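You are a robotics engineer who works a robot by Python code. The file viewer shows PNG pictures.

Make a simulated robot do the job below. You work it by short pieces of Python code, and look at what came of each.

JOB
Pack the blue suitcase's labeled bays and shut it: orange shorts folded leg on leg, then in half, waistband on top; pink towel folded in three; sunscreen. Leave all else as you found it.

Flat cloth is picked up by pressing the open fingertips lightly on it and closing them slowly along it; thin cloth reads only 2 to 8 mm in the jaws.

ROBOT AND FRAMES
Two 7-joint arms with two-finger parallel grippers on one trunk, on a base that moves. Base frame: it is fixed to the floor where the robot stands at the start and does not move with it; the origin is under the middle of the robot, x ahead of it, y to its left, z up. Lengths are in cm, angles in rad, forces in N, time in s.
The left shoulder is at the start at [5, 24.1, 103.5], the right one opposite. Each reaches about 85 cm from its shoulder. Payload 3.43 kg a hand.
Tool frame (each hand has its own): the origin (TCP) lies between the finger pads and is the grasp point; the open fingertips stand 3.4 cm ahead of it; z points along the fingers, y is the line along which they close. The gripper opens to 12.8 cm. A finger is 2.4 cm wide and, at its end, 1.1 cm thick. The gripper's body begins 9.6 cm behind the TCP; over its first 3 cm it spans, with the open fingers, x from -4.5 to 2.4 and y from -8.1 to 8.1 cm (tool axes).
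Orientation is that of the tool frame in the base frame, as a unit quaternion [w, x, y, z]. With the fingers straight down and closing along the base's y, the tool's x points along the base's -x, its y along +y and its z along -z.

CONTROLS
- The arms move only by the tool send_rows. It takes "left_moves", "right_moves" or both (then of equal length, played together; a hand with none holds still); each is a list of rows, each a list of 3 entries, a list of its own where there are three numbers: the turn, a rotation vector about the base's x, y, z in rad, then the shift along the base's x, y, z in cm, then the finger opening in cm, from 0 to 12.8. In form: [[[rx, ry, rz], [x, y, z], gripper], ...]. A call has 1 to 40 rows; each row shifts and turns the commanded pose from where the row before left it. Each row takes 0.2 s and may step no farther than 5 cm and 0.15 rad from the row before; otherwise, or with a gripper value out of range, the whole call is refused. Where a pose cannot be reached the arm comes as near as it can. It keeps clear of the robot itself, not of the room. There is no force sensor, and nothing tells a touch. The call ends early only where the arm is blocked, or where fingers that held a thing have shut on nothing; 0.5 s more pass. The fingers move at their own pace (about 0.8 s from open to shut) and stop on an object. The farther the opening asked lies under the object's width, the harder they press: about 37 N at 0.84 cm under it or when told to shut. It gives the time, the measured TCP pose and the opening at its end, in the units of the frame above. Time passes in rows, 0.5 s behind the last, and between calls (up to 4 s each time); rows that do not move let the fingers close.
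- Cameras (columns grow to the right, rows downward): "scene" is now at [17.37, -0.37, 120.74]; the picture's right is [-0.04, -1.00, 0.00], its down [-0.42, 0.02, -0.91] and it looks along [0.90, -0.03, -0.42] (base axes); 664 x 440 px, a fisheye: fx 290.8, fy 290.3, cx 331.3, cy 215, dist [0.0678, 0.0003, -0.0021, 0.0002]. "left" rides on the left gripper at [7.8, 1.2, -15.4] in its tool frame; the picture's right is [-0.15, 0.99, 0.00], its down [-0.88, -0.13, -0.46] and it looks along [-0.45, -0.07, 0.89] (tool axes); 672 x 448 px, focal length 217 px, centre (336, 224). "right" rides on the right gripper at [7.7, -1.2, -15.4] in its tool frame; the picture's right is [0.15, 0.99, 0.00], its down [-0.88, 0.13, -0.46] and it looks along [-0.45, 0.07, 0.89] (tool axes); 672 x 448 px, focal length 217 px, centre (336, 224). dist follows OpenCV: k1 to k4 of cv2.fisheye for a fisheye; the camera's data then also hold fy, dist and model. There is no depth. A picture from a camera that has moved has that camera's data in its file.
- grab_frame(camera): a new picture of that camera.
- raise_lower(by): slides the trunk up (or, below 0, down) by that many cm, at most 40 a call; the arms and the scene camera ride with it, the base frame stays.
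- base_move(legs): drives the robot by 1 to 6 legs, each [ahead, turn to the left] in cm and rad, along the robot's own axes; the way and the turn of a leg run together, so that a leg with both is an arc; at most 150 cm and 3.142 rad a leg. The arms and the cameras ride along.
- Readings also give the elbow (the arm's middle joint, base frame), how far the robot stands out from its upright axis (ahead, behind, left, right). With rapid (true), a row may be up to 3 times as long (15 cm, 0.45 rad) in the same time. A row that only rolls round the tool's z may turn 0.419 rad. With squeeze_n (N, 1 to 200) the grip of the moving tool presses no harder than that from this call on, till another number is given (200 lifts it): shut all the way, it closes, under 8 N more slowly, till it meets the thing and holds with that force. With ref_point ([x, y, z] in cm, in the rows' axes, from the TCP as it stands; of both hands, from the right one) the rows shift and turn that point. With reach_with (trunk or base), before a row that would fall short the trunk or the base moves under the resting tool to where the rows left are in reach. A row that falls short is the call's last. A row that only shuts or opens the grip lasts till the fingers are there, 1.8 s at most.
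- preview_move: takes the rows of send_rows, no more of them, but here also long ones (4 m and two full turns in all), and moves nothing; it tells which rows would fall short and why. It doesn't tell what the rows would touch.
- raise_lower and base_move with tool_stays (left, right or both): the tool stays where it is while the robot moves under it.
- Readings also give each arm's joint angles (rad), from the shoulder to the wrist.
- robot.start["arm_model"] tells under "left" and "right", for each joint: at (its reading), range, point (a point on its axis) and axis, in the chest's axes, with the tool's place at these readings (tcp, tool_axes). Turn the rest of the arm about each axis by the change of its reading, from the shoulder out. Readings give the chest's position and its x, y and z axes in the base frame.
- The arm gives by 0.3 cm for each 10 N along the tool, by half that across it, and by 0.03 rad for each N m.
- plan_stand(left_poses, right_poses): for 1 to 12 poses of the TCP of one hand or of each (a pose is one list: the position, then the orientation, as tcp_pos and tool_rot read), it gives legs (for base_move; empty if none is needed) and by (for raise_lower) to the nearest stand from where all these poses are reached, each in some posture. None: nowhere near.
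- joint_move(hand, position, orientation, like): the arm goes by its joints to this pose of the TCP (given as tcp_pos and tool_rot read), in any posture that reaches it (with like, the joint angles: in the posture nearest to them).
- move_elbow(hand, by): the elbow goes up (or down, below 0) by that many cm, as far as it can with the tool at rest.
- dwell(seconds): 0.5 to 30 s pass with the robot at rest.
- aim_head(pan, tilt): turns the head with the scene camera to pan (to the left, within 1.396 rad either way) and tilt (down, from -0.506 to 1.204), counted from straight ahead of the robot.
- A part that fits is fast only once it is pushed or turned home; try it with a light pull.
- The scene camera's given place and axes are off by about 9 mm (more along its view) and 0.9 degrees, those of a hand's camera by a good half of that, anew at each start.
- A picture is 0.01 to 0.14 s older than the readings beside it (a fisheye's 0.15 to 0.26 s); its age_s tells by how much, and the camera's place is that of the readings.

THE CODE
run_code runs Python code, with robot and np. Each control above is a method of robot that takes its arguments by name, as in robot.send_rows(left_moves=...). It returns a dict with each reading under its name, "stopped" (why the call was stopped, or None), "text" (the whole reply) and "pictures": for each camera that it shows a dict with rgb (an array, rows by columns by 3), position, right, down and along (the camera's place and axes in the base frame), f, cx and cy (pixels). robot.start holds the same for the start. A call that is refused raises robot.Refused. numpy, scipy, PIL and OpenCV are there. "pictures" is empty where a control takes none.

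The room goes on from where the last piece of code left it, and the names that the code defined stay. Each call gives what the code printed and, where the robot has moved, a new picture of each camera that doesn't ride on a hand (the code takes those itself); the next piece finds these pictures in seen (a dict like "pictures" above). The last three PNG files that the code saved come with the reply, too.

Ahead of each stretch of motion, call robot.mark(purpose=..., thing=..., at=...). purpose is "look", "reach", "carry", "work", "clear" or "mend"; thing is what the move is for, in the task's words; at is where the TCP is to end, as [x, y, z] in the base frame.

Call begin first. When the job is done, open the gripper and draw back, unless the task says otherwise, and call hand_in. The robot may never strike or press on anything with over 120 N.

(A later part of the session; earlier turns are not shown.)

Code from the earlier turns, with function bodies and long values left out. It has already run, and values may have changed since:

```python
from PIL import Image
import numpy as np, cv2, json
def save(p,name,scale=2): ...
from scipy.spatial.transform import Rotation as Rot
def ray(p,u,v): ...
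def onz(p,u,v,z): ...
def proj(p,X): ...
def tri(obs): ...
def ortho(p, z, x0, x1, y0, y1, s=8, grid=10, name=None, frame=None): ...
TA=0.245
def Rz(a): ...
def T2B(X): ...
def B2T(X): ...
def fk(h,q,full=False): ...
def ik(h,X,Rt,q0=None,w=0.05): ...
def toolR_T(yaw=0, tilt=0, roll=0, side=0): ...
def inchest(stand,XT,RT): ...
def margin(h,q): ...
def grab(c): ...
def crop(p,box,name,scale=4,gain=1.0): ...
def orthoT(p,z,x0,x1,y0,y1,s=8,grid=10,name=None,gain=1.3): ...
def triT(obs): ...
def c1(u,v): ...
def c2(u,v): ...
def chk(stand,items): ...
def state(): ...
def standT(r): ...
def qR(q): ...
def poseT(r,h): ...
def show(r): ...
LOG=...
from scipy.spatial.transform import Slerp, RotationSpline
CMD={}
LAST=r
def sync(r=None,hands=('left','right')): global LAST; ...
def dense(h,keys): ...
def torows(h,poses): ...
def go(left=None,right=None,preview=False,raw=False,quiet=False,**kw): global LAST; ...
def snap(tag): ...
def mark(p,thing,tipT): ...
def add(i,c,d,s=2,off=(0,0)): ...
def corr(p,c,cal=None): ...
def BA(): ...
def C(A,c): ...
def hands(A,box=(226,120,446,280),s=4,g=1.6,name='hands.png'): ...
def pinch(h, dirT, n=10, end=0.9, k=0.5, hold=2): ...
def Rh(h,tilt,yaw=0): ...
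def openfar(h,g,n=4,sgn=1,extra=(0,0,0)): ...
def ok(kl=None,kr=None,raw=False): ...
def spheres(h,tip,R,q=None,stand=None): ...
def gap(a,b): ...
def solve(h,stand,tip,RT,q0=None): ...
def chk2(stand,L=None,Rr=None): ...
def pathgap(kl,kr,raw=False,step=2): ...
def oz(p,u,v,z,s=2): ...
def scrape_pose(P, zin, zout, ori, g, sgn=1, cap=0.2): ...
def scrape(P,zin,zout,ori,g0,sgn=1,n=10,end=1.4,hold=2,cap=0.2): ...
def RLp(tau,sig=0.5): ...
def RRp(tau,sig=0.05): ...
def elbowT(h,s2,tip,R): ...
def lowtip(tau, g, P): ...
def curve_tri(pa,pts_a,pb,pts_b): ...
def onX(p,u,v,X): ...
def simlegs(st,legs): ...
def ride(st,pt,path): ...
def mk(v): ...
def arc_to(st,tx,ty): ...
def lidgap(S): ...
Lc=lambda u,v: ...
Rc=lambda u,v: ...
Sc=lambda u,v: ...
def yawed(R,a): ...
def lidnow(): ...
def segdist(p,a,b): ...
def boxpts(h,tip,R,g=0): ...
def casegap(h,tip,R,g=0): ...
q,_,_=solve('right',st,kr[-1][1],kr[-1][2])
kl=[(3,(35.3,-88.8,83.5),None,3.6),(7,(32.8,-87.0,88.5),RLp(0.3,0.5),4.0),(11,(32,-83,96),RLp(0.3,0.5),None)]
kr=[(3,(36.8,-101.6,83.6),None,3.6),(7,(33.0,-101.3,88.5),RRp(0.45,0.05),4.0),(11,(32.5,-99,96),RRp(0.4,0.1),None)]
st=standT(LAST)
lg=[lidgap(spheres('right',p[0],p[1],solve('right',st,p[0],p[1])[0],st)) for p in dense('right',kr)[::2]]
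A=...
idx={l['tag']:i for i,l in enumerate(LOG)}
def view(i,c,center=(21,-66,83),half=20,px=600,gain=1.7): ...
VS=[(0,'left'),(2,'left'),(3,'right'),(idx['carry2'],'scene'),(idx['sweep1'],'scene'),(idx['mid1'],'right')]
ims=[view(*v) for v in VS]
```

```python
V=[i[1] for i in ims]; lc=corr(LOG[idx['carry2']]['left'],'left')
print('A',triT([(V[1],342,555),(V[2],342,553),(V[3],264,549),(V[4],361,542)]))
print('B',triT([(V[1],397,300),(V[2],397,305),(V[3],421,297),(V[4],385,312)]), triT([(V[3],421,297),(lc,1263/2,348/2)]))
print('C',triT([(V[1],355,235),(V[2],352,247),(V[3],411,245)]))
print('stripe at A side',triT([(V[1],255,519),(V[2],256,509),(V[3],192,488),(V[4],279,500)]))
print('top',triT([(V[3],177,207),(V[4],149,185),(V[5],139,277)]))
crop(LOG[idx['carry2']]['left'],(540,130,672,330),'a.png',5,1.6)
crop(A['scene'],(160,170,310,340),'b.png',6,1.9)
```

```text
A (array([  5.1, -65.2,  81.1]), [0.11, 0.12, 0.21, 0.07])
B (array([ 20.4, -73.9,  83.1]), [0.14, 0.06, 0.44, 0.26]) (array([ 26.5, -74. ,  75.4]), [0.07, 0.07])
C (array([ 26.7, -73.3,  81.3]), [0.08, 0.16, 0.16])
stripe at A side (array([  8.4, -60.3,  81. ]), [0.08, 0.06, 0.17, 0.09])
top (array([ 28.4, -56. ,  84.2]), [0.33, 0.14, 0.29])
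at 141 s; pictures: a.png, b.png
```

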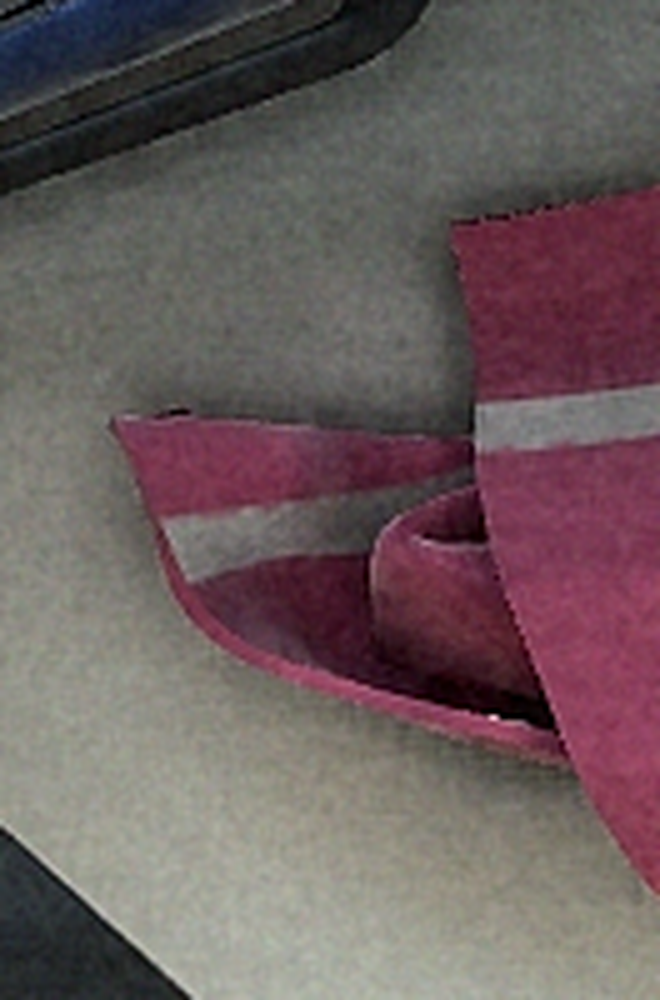

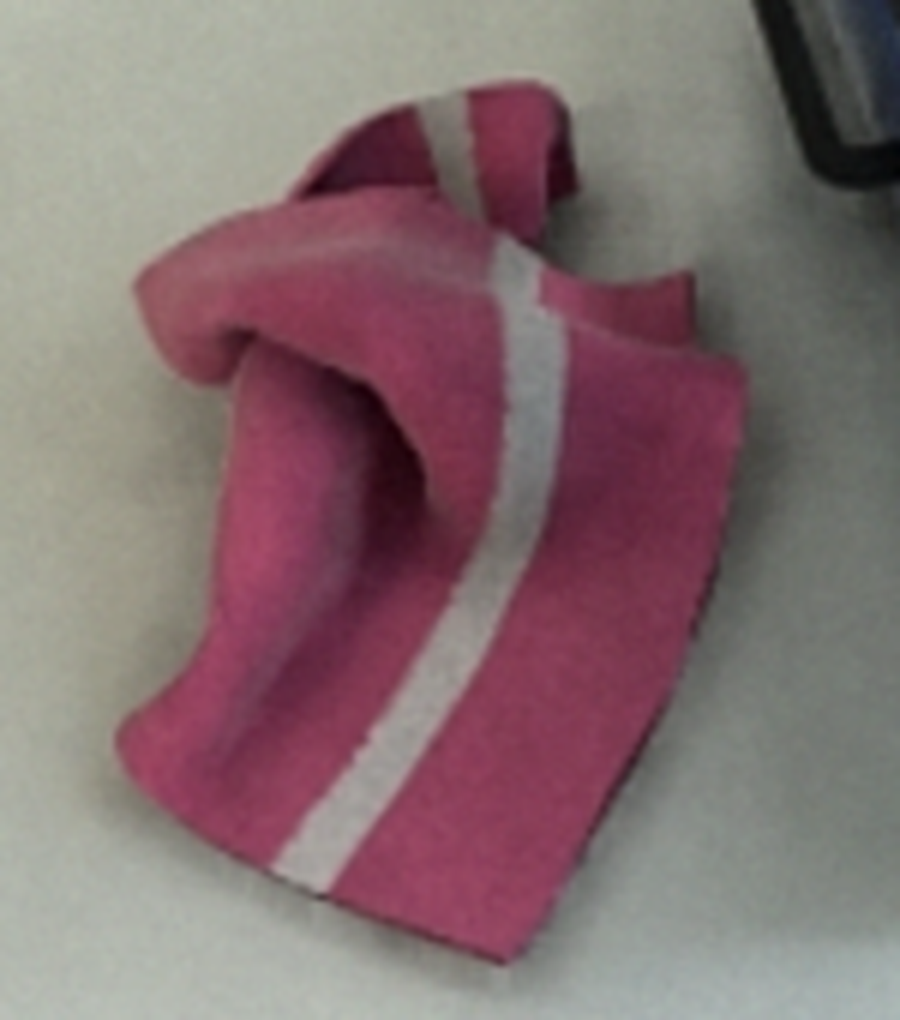

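```python
mark('reach','pink towel',(25,-72,90))
r=robot.base_move(legs=[[0,0.25],[4,0.12]]); sync(r); show(r)
OA=(-0.52,0.15,np.pi); OC=(np.pi+0.05,0.3,np.pi)
a=scrape_pose((7.8,-62.3),80.4,80,OA,5,-1); b=scrape_pose((25.8,-69.9),80.4,80,OC,4.8,1)
st=standT(LAST); chk2(st,a[:2],b[:2]); print(casegap('right',*b))
kl=[(7,(18,-58,97),Slerp([0,1],Rot.from_matrix([CMD['left'][1],a[1]]))(0.5).as_matrix(),5),(14,a[0]+[0,0,9],a[1],5)]
kr=[(14,b[0]+[0,0,10],b[1],4.8)]
if pathgap(kl,kr)>0.8 and ok(kl,kr):
    r=go(kl,kr)
    A=snap('pre4'); crop(A['left'],(0,0,672,330),'b.png',2,1.5); crop(A['right'],(0,0,672,330),'c.png',2,1.5)
```

```text
t 143.1 stopped None stand [-26.76  -67.289   0.196 103.61 ]
  left tcp [ 35.9  -57.58  98.76] tip [ 37.32 -58.77  95.91] z [ 0.417 -0.352 -0.838] y [-0.889 -0.348 -0.297] w 4.0 q [ 1.84  0.2  -1.53  1.03 -1.37  1.21 -0.61] elb [  2. -33. 112.]
  right tcp [ 42.28 -73.64  99.04] tip [ 43.62 -73.49  95.92] z [ 0.394  0.046 -0.918] y [0.859 0.335 0.386] w 3.92 q [ 2.12  0.36 -2.06  1.03 -1.24  1.29 -1.14] elb [ 10. -94. 118.]
[-26.76 -67.29   0.2  103.61] l [ 1.97  0.11 -1.79  1.97 -1.42  1.26  1.1 ] err 0.0 m 0.51 r [ 1.8   0.44 -1.89  1.2  -1.03  1.6  -2.32] err 0.0 m 0.41 gap 7.0
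3.6
gaps [3.7, 6.2, 8.2, 9.7, 10.1, 9.2, 7.8, 7.1]
14 rows {'left_moves': (3.34, 0.06), 'right_moves': (1.28, 0.102)} every row is in reach
t 147.0 stopped None stand [-26.729 -67.286   0.196 103.63 ]
  left tcp [  6.97 -65.1   92.72] tip [  7.52 -65.17  89.37] z [ 0.162 -0.02  -0.987] y [-0.496 -0.866 -0.063] w 5.0 q [ 2.11  0.14 -1.64  1.89 -1.22  1.4   1.  ] elb [ -1. -35. 119.]
  right tcp [ 25.78 -72.55  93.82] tip [ 24.77 -72.37  90.58] z [-0.297  0.054 -0.953] y [-0.045  0.997  0.07 ] w 4.82 q [ 1.95  0.41 -1.84  1.11 -0.95  1.78 -2.31] elb [ 12. -95. 114.]
  err left [-0.07 -0.11 -0.05] [-0.003  0.001 -0.   ]
  err right [-0.    0.01 -0.01] [ 0.002 -0.002 -0.005]
at 147 s; pictures: scene, b.png, c.png
```

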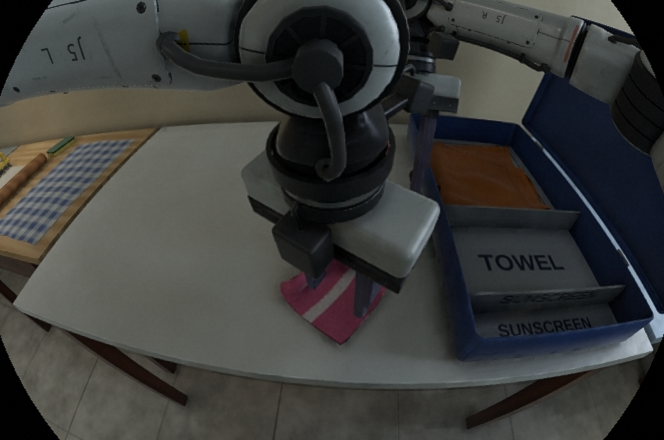

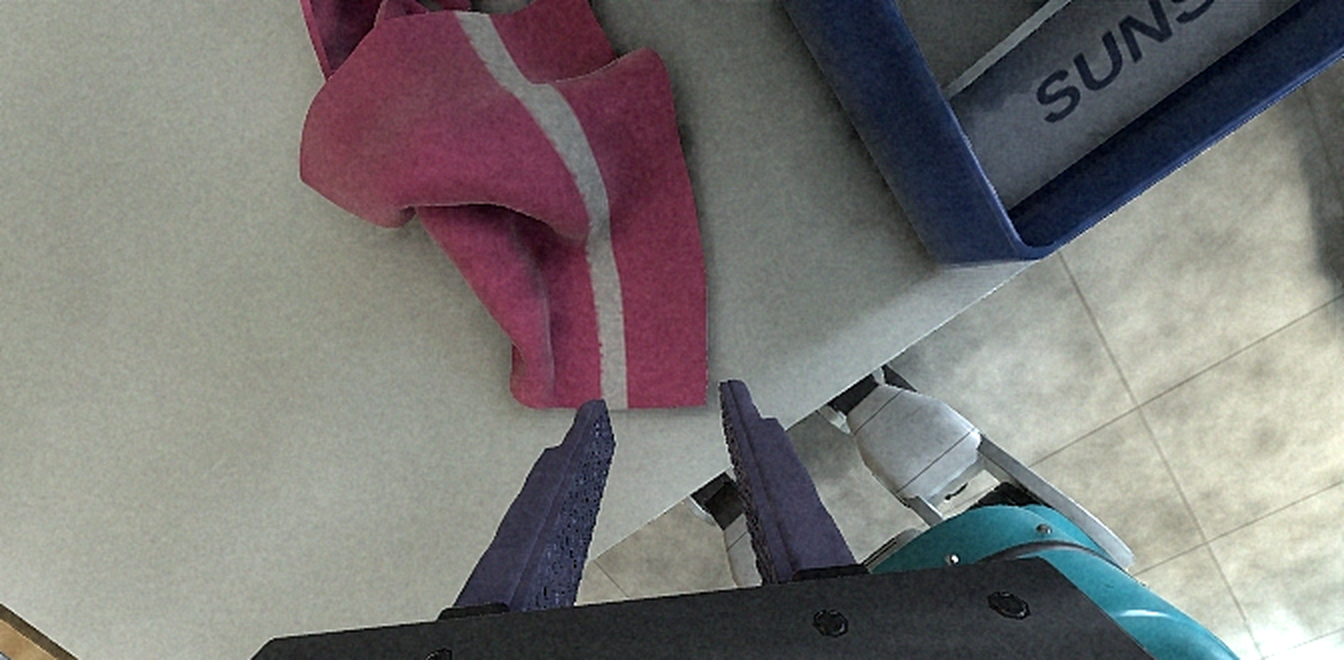

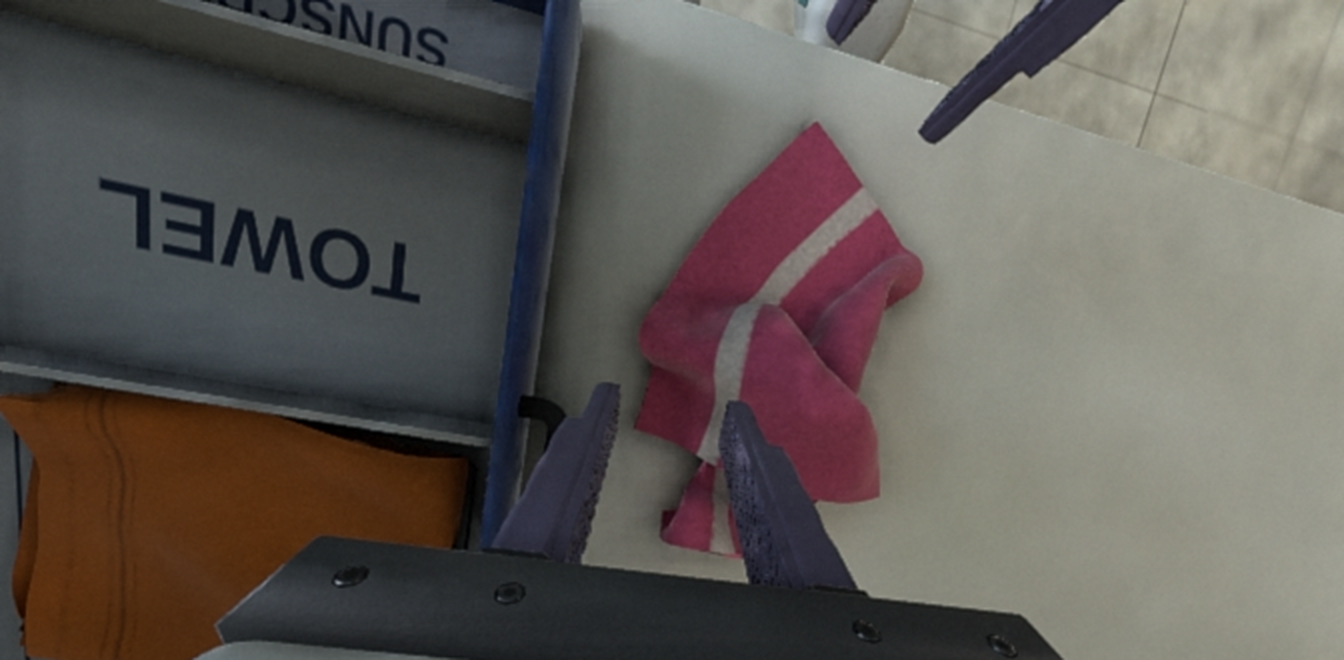

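```python
rr=C(A,'right'); l=C(A,'left'); s=C(A,'scene')
print('A',triT([Lc(706,408),Rc(817,121)]))
print('C',triT([Rc(636,427),(lc,1263/2,348/2),(V[3],411,245)]))
print('stripe A in',triT([Lc(627,409),Rc(864,187)]),'stripe C in',triT([Rc(697,455),(lc,540+476/5,130+404/5),Lc(492,14)]))
print('hump',triT([Lc(660,56),Rc(641,340)]))
print('low flap edge',triT([Rc(704,463),(lc,540+470/5,130+437/5)]))
```

```text
A (array([  4.9, -65.2,  80.4]), [0.08, 0.08])
C (array([ 26.8, -73.3,  81.4]), [0.02, 0.01, 0.03])
stripe A in (array([  8. , -60.9,  80.6]), [0.04, 0.04]) stripe C in (array([ 27.9, -68.9,  81.8]), [0.12, 0.15, 0.2])
hump (array([ 21. , -74.3,  82. ]), [0.23, 0.23])
low flap edge (array([ 28.2, -68.2,  81.9]), [0.2, 0.2])
at 147 s; pictures: none, as the robot has not moved
```

```python
print('handle',B2T(onz(rr,281,205,84)),B2T(onz(rr,275,199,84)))
PA=(7.5,-62.4); PC=(25.7,-70.0); OC=(np.pi+0.05,0.22,np.pi)
a=scrape_pose(PA,80.3,79.92,OA,4.9,-1); b=scrape_pose(PC,80.3,79.92,OC,5.1,1)
kl=[(5,a[0]+[0,0,1.2],a[1],4.9),(8,a[0],None,None)]; kr=[(5,b[0]+[0,0,1.5],b[1],5.1),(8,b[0],None,None)]
if pathgap(kl,kr,step=4)>0.8 and ok(kl,kr):
    mark('reach','pink towel',b[0])
    r=go(kl,kr)
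    A=snap('touch4'); hands(A,name='a.png')
    e=[poseT(r,h)[0][2]+3.4*poseT(r,h)[1][2,2]-CMD[h][0][2] for h in ('left','right')]
    if max(e)<0.35:
        pl=scrape(PA,80.25,79.87,OA,4.9,-1,n=9,end=1.3,cap=0.2); pr=scrape(PC,80.25,79.87,OC,5.1,1,n=9,end=1.3,cap=0.2)
        mark('work','pink towel',pr[-1][0])
        r=go(pl,pr,raw=True)
        A=snap('pinch4'); hands(A,box=(176,40,496,280),s=3)
```

```text
handle [ 26.215 -78.117  84.   ] [ 25.621 -78.919  84.   ]
gaps [6.8, 5.6, 5.6]
8 rows {'left_moves': (2.21, 0.0), 'right_moves': (2.38, 0.016)} every row is in reach
t 149.0 stopped None stand [-26.748 -67.281   0.196 103.52 ]
  left tcp [  6.68 -65.1   83.71] tip [  7.23 -65.17  80.36] z [ 0.162 -0.018 -0.987] y [-0.496 -0.866 -0.065] w 5.0 q [ 2.    0.1  -1.8   1.98 -1.41  1.23  1.11] elb [  1. -36. 116.]
  right tcp [ 25.35 -72.71  83.83] tip [ 24.59 -72.54  80.52] z [-0.223  0.051 -0.974] y [-0.053  0.997  0.064] w 5.15 q [ 1.84  0.49 -1.91  1.33 -1.07  1.52 -2.25] elb [ 12. -97. 110.]
  err left [-0.08 -0.05  0.03] [ 0.001 -0.001  0.   ]
  err right [-0.06  0.08  0.12] [0.001 0.002 0.003]
t 156.7 stopped None stand [-26.76  -67.289   0.196 103.51 ]
  left tcp [  7.44 -63.88  83.72] tip [  8.15 -63.65  80.4 ] z [ 0.209  0.069 -0.975] y [-0.491 -0.855 -0.166] w 0.65 q [ 2.03  0.06 -1.83  1.97 -1.43  1.28  1.12] elb [  1. -37. 117.]
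  right tcp [ 25.3  -71.19  83.82] tip [ 24.54 -70.69  80.54] z [-0.221  0.149 -0.964] y [-0.049  0.985  0.164] w 0.5 q [ 1.82  0.52 -1.87  1.35 -1.05  1.46 -2.27] elb [ 12. -98. 110.]
  err left [-0.05 -0.08  0.08] [ 0.002  0.002 -0.001]
  err right [-0.02  0.06  0.14] [-0.001 -0.005 -0.002]
at 157 s; pictures: scene, a.png, hands.png
```

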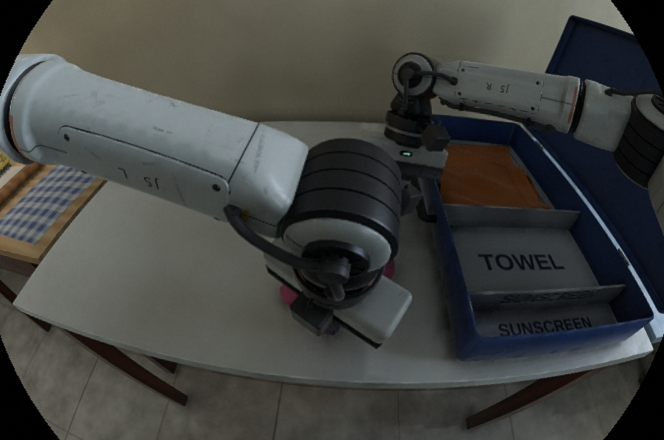

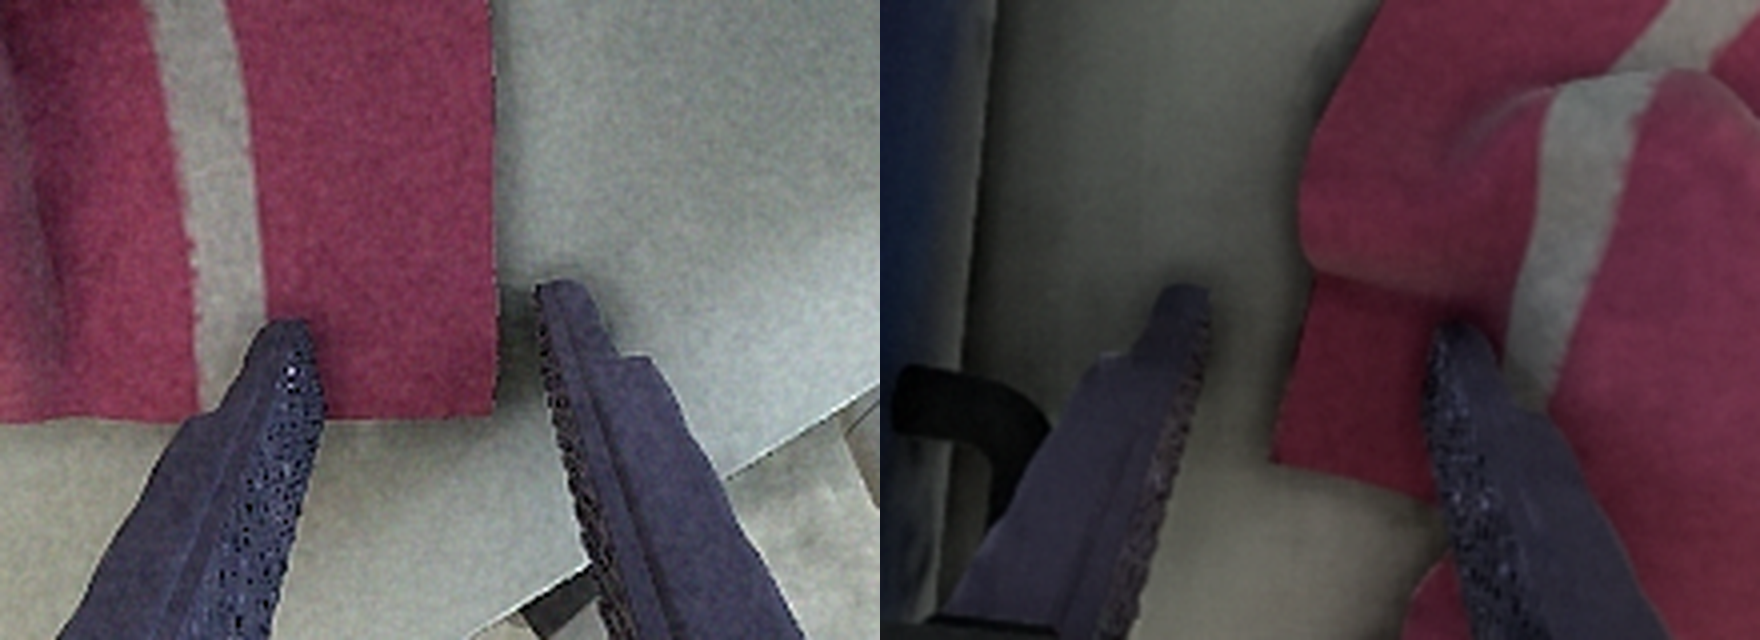

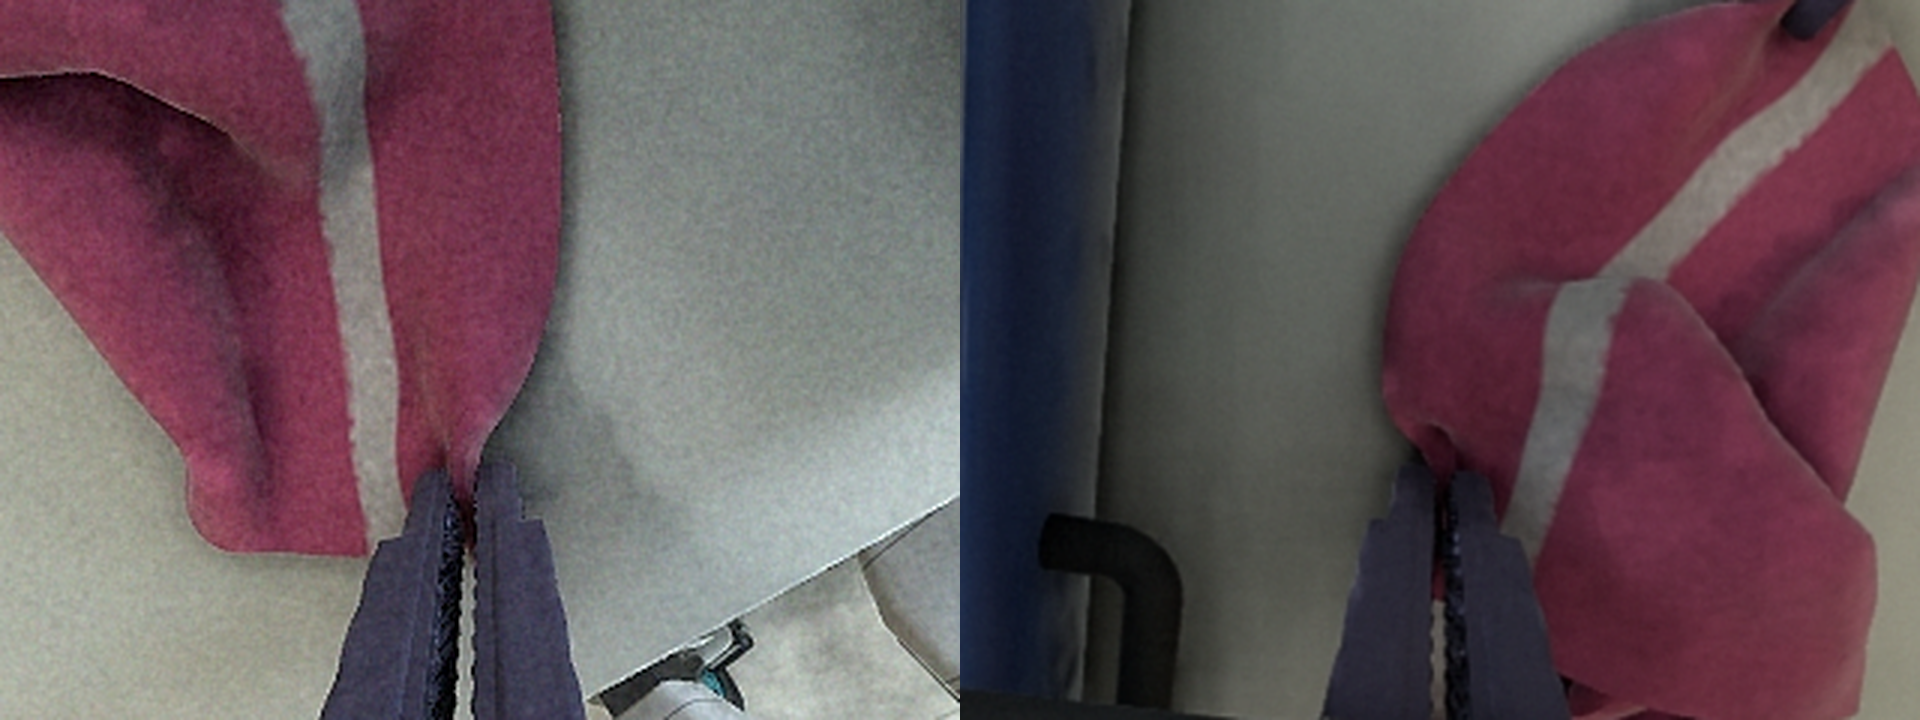

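```python
def pair(ctr,ang,d):  # ang: direction from the left hand to the right hand
    e=np.array([np.cos(ang),np.sin(ang),0]); return np.array(ctr)-e*d/2,np.array(ctr)+e*d/2
kl=[];kr=[]
for n,ctr,ang,d,tau,yl,yr in [(4,(17.5,-66,88),-0.48,18.5,0.2,0.98,1.45),(10,(26,-62,105),-0.95,19.5,0.5,0.6,0.7),(17,(38,-57,124),-np.pi/2,20,0.95,0,0)]:
    pa,pb=pair(ctr,ang,d); kl.append((n,pa,Rz(yl)@RLp(tau,0.2),None)); kr.append((n,pb,Rz(yr)@RRp(tau,-0.2),None))
if pathgap(kl,kr)>0.8 and ok(kl,kr):
    mark('work','pink towel',kr[-1][1])
    r=go(kl,kr)
    A=snap('hang4'); crop(A['left'],(0,0,672,330),'b.png',2,1.5); crop(A['right'],(0,0,672,330),'c.png',2,1.5)
```

```text
gaps [5.9, 6.5, 6.8, 6.6, 6.3, 6.1, 5.9, 5.6, 5.4, 5.4]
17 rows {'left_moves': (3.93, 0.107), 'right_moves': (3.1, 0.134)} every row is in reach
t 160.6 stopped None stand [-26.731 -67.296   0.196 103.67 ]
  left tcp [ 35.19 -46.37 125.92] tip [ 37.9  -47.05 123.99] z [ 0.797 -0.201 -0.569] y [-0.581  0.    -0.814] w 0.54 q [ 2.22  0.34 -1.44  0.97 -1.5   1.25 -1.13] elb [ -5. -30. 122.]
  right tcp [ 35.18 -67.61 125.91] tip [ 37.89 -66.93 123.97] z [ 0.797  0.202 -0.57 ] y [ 0.582 -0.005  0.813] w 0.43 q [ 2.57  0.36 -1.95  1.24 -1.39  1.2  -0.62] elb [  1. -96. 128.]
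  err left [-0.1  -0.05 -0.01] [-0.001 -0.001 -0.002]
  err right [-0.11  0.07 -0.03] [ 0.006  0.001 -0.   ]
at 162 s; pictures: scene, b.png, c.png
```

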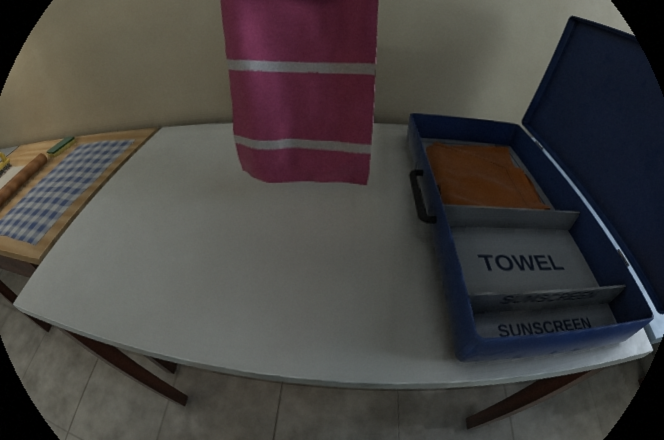

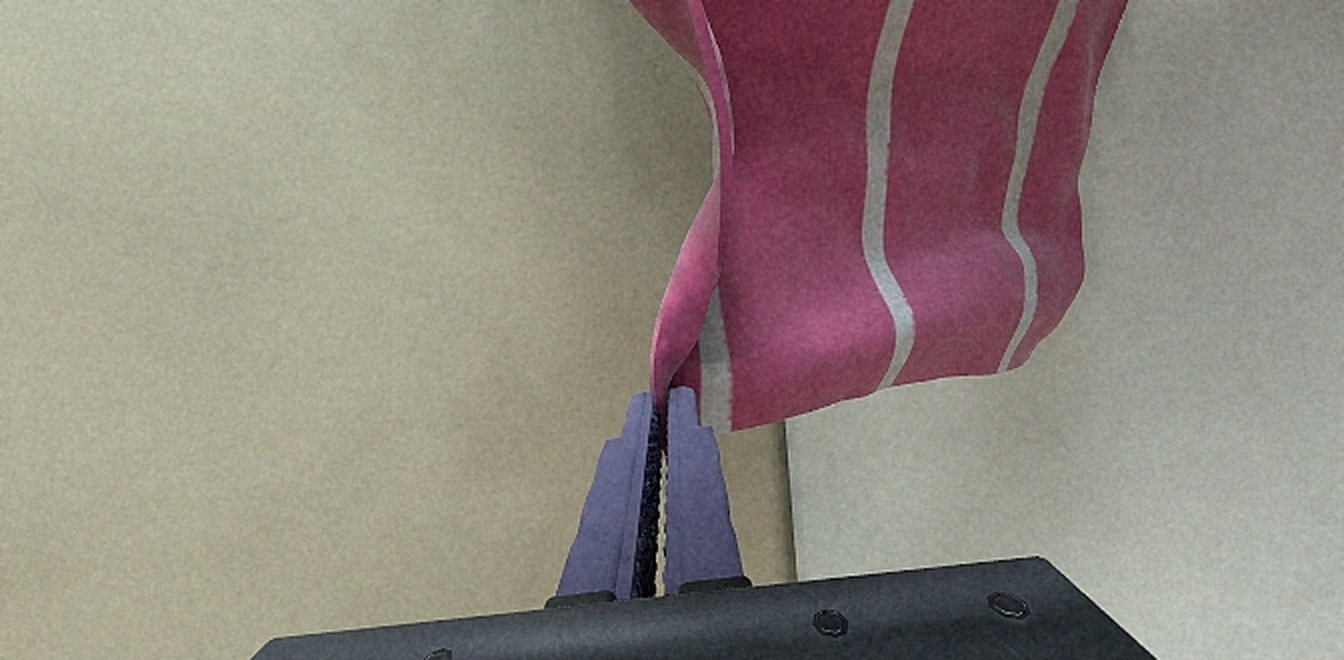

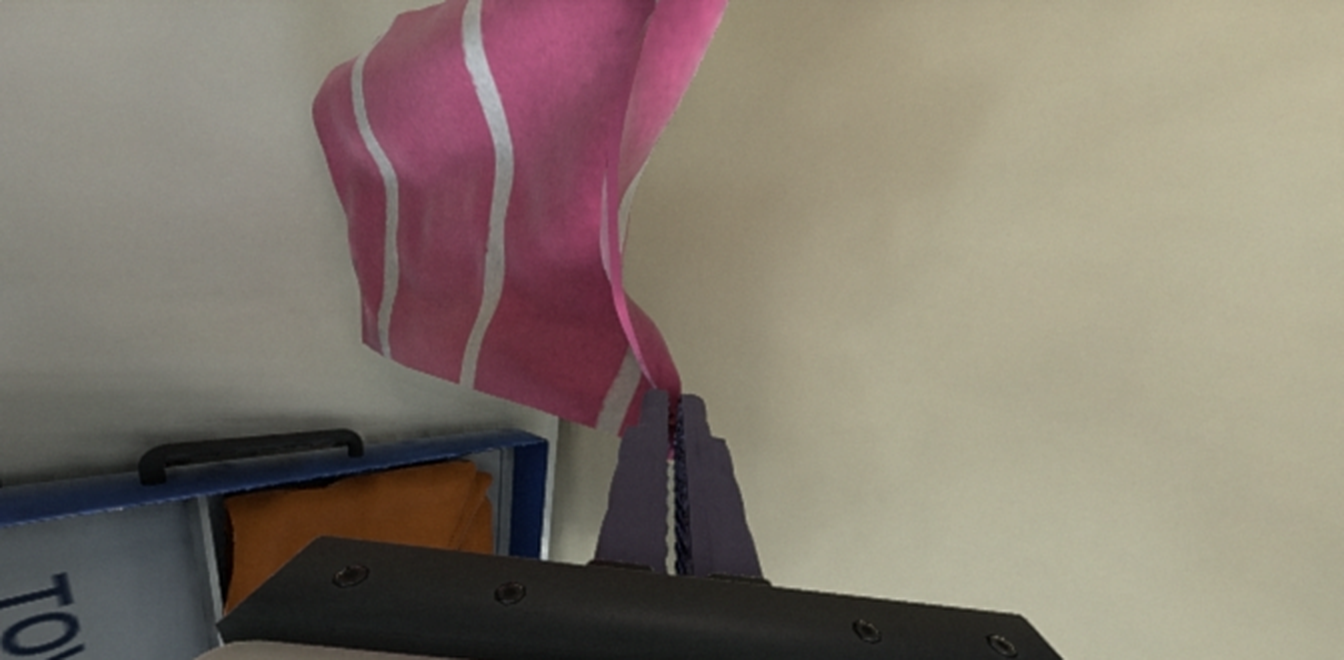

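```python
rr=C(A,'right'); l=C(A,'left'); s=C(A,'scene'); S1x=lambda u,v:(s,u,v)
crop(A['scene'],(200,0,420,200),'a.png',5,1.7)
print('R bottom',triT([S1x(367,184.5),Rc(362,343)]))
print('R mid stripe',triT([S1x(375,68.5),Rc(466,386)]),'R low stripe',triT([S1x(370.5,149),Rc(386,357)]))
print('L mid stripe',triT([S1x(227.5,64.5),Lc(884,390)]),'L low stripe',triT([S1x(234,139),Lc(1003,372)]))
print('L bottom',triT([S1x(243,171),Lc(1022,366)]))
```

```text
R bottom (array([ 43.4, -69.2,  78.4]), [0.07, 0.07])
R mid stripe (array([ 38.8, -68.9, 105.6]), [0.06, 0.06]) R low stripe (array([ 41.1, -69.2,  89. ]), [0.09, 0.09])
L mid stripe (array([ 37.5, -44.6, 107.2]), [0.06, 0.06]) L low stripe (array([ 36. , -43.5,  93.6]), [0.12, 0.12])
L bottom (array([ 37.8, -42.7,  85. ]), [0.35, 0.35])
at 162 s; pictures: a.png
```

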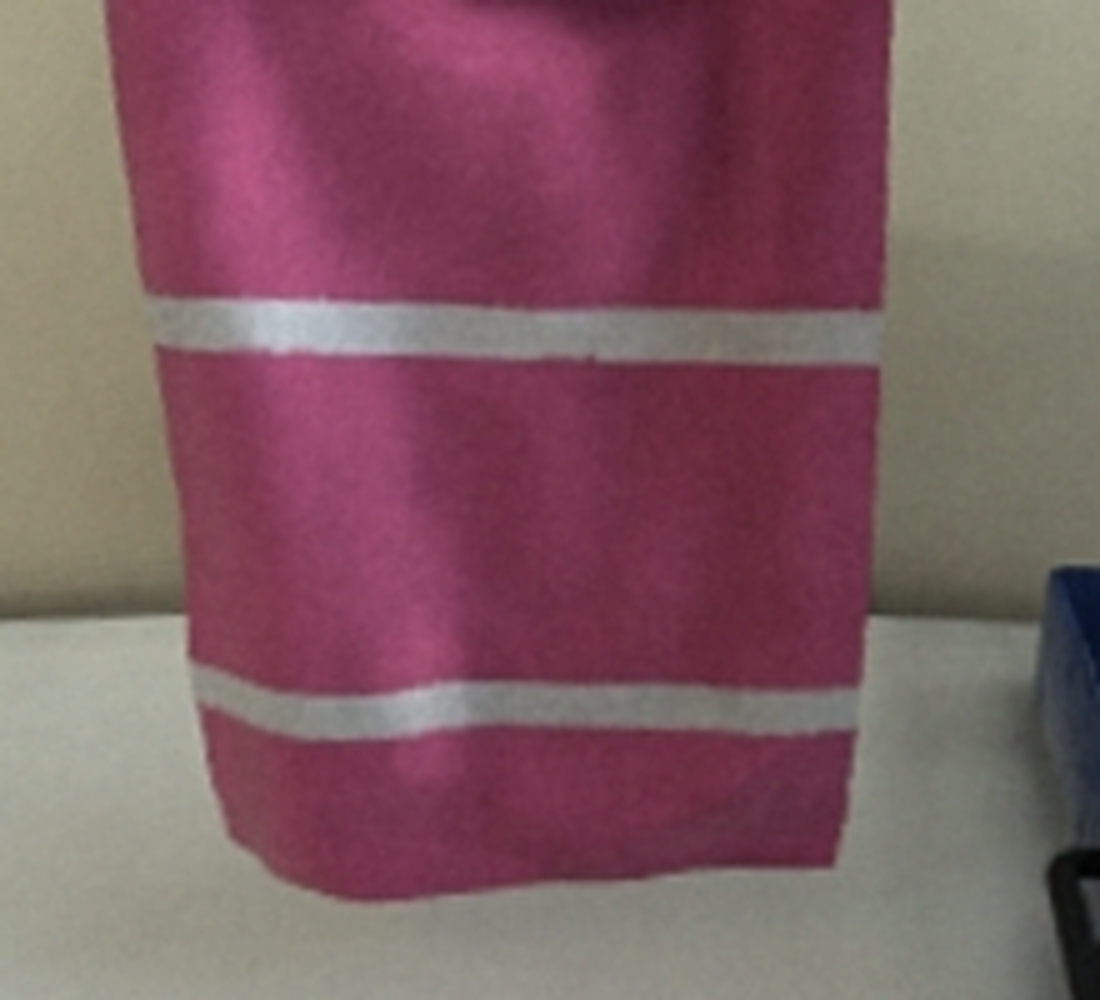

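```python
print(B2T(onz(s,367,173.5,80.3)),B2T(onz(s,273,180,80.3)),B2T(onz(s,246,167,80.3)))
YC=-59.3; D=20.3
def both(keys,sig=0.2):
    kl=[(n,(X,YC+D/2,z),RLp(t,sig),g) for n,X,z,t,g in keys]; kr=[(n,(X,YC-D/2,z),RRp(t,-sig),g) for n,X,z,t,g in keys]; return kl,kr
kl,kr=both([(3,41,127.5,1.15,None),(8,49,127.5,1.4,None),(12,45,123,1.2,None),(19,30,111,0.8,None),(26,15,99,0.35,None),(32,4.5,90,0.0,None)])
if pathgap(kl,kr,step=4)>0.8 and ok(kl,kr):
    mark('work','pink towel',kr[-1][1])
    r=go(kl,kr)
    A=snap('lay4'); crop(A['left'],(0,0,672,330),'b.png',2,1.5); crop(A['right'],(0,0,672,330),'c.png',2,1.5)
```

```text
[ 45.   -69.05  80.3 ] [ 41.386 -48.11   80.3  ] [ 46.502 -40.063  80.3  ]
gaps [5.6, 5.7, 5.7, 5.7, 5.7, 5.7, 5.7, 5.7, 5.7]
32 rows {'left_moves': (2.85, 0.067), 'right_moves': (2.85, 0.067)} every row is in reach
t 173.7 stopped None stand [-26.736 -67.274   0.196 103.6  ]
  left tcp [  4.4  -48.49  93.32] tip [  4.41 -49.17  89.99] z [ 0.004 -0.202 -0.979] y [-1.    -0.003 -0.003] w 0.5 q [ 2.03  0.82 -1.63  2.12 -1.08  1.46 -0.46] elb [-11. -18. 114.]
  right tcp [  4.39 -70.1   93.33] tip [  4.4  -69.41  90.  ] z [ 0.002  0.201 -0.98 ] y [ 1.    -0.004  0.002] w 0.43 q [ 2.47  0.67 -1.99  2.28 -0.92  1.11 -0.  ] elb [   3. -104.  123.]
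  err left [-0.09 -0.02 -0.01] [-0.003 -0.003  0.003]
  err right [-0.1   0.04 -0.  ] [ 0.002 -0.002 -0.004]
at 174 s; pictures: scene, b.png, c.png
```

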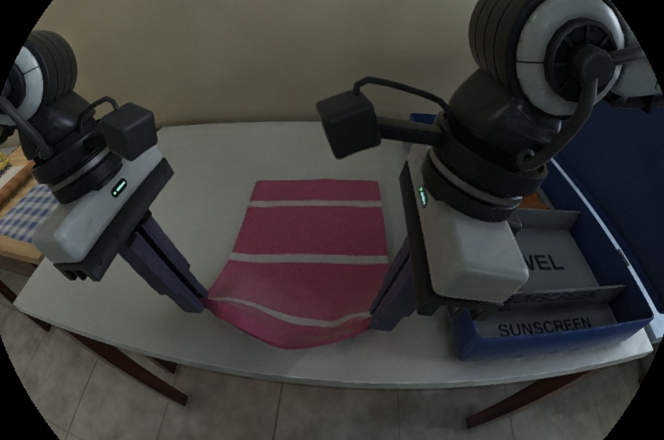

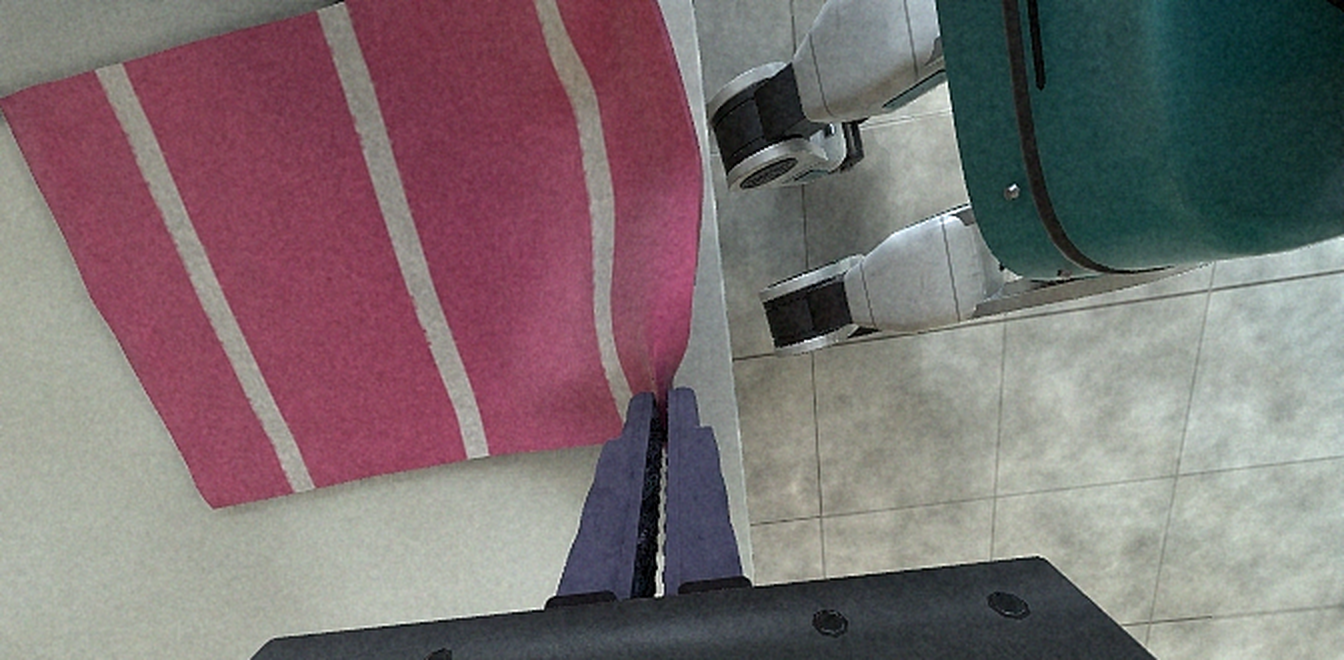

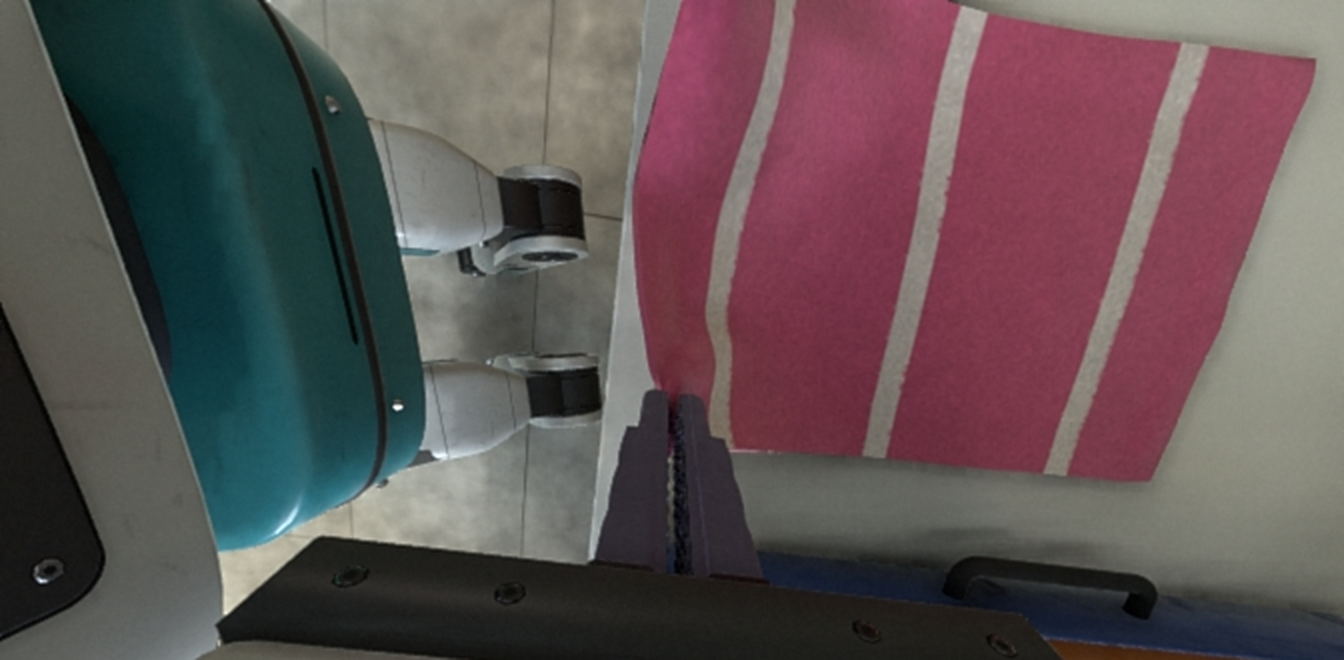

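```python
rr=C(A,'right'); l=C(A,'left'); s=C(A,'scene')
print('far L',triT([Lc(213,508),Rc(1316,59),S1x(256,180.5)]),'far R',triT([Lc(0,99),Rc(1151,481),S1x(378,180.5)]))
print('s3 L',triT([Lc(303,490),Rc(1194,44)]),'s3 R',triT([Lc(109,68),Rc(1056,473)]))
print('s2 L',triT([Lc(478,456),Rc(974,9)]),'s2 R',triT([Lc(331,6),Rc(875,457)]))
print('s1 L',onX(l,311,209,6),B2T(onz(l,311,209,88)))
i1=orthoT(l,80.4,0,50,-78,-42,s=16,grid=5,gain=1.5); i2=orthoT(rr,80.4,0,50,-78,-42,s=16,grid=5,gain=1.5)
Image.fromarray(np.hstack([i1,i2])).save('a.png')
```

```text
far L (array([ 39.4, -44.9,  81.2]), [0.05, 0.12, 0.16]) far R (array([ 41.1, -71.2,  81.1]), [0.08, 0.06, 0.13])
s3 L (array([ 31.9, -45.4,  81.2]), [0.12, 0.12]) s3 R (array([ 33.6, -71.5,  81. ]), [0.03, 0.03])
s2 L (array([ 18.2, -46.3,  81.6]), [0.05, 0.05]) s2 R (array([ 19.8, -72.1,  81.1]), [0.0, 0.0])
s1 L [  6.  -49.6  92.4] [  6.801 -48.732  88.   ]
at 174 s; pictures: a.png
```

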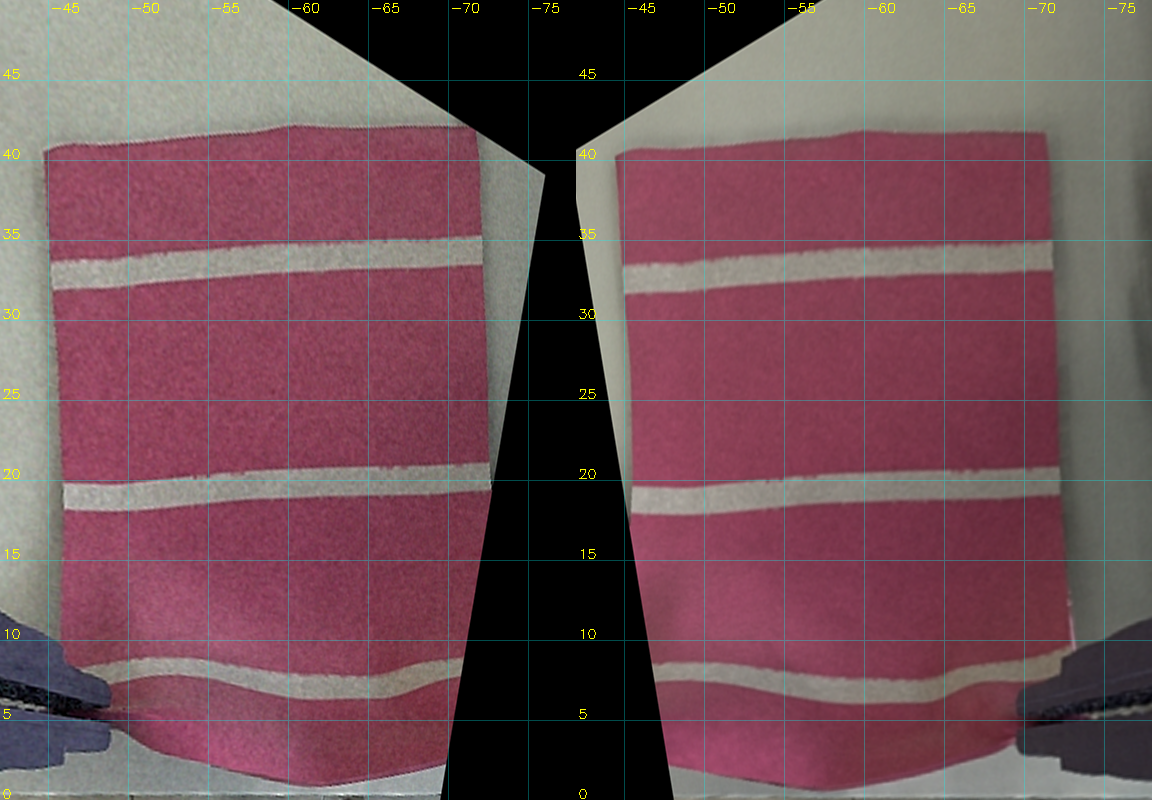

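```python
def bothxy(keys,sig=0.2,yaw=0.05):
    kl=[];kr=[]
    for n,X,Y,z,t,d,g in keys:
        pa,pb=pair((X,Y,z),-np.pi/2+yaw,d); kl.append((n,pa,Rz(yaw)@RLp(t,sig),g)); kr.append((n,pb,Rz(yaw)@RRp(t,-sig),g))
    return kl,kr
kl,kr=bothxy([(4,9.0,-60.3,89.8,-0.15,20.9,None)])
if ok(kl,kr):
    mark('work','pink towel',(23,-69.4,82.3))
    r=go(kl,kr)
    r=robot.base_move(legs=[[6.5,0]]); sync(r); show(r); print('lid',lidnow())
    kl,kr=bothxy([(4,20,-58.9,86.5,-0.42,21.1,None),(8,22.5,-58.8,82.3,-0.55,21.1,None)])
    if pathgap(kl,kr,step=4)>0.8 and ok(kl,kr):
        r=go(kl,kr)
        A=snap('fold4'); crop(A['left'],(0,0,672,330),'b.png',2,1.5); crop(A['right'],(0,0,672,330),'c.png',2,1.5)
```

```text
4 rows {'left_moves': (1.13, 0.04), 'right_moves': (1.43, 0.04)} every row is in reach
t 175.1 stopped None stand [-26.746 -67.272   0.196 103.59 ]
  left tcp [  8.88 -49.19  93.09] tip [  8.43 -49.89  89.79] z [-0.133 -0.206 -0.969] y [-0.988 -0.047  0.146] w 0.5 q [ 1.96  0.66 -1.66  1.82 -1.01  1.55 -0.54] elb [ -7. -21. 113.]
  right tcp [  9.97 -71.34  93.1 ] tip [  9.45 -70.69  89.8 ] z [-0.153  0.19  -0.97 ] y [ 0.988  0.044 -0.147] w 0.43 q [ 2.3   0.7  -2.01  2.01 -0.85  1.27 -0.3 ] elb [   5. -104.  120.]
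  err left [-0.05 -0.03 -0.01] [-0.001 -0.004 -0.002]
  err right [-0.07  0.04  0.  ] [-0.002 -0.002 -0.005]
t 176.4 stopped None stand [-20.416 -66.03    0.196 103.59 ]
  left tcp [ 15.2  -48.    93.08] tip [ 14.75 -48.7   89.78] z [-0.133 -0.206 -0.969] y [-0.988 -0.047  0.146] w 0.5 q [ 1.96  0.66 -1.66  1.82 -1.01  1.55 -0.54] elb [ -0. -20. 113.]
  right tcp [ 16.26 -70.13  93.06] tip [ 15.73 -69.48  89.76] z [-0.156  0.19  -0.969] y [ 0.988  0.042 -0.15 ] w 0.43 q [ 2.3   0.7  -2.01  2.01 -0.85  1.27 -0.3 ] elb [  11. -103.  120.]
lid 7.7
gaps [6.3, 6.6, 6.5]
8 rows {'left_moves': (1.81, 0.068), 'right_moves': (1.83, 0.067)} every row is in reach
t 179.0 stopped None stand [-20.425 -66.027   0.196 103.6  ]
  left tcp [ 23.73 -47.48  85.16] tip [ 22.02 -48.23  82.32] z [-0.502 -0.22  -0.836] y [-0.852 -0.042  0.522] w 0.5 q [ 1.68  0.26 -1.75  0.98 -0.93  1.85 -0.91] elb [  8. -30. 106.]
  right tcp [ 24.83 -69.89  85.13] tip [ 23.07 -69.31  82.28] z [-0.518  0.172 -0.838] y [ 0.854  0.038 -0.519] w 0.43 q [ 1.87  0.5  -2.03  1.35 -0.69  1.54 -0.69] elb [ 18. -97. 111.]
  err left [0.05 0.03 0.02] [ 0.003 -0.    -0.002]
  err right [ 0.04  0.03 -0.02] [-0.003 -0.004 -0.003]
at 179 s; pictures: scene, b.png, c.png
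```

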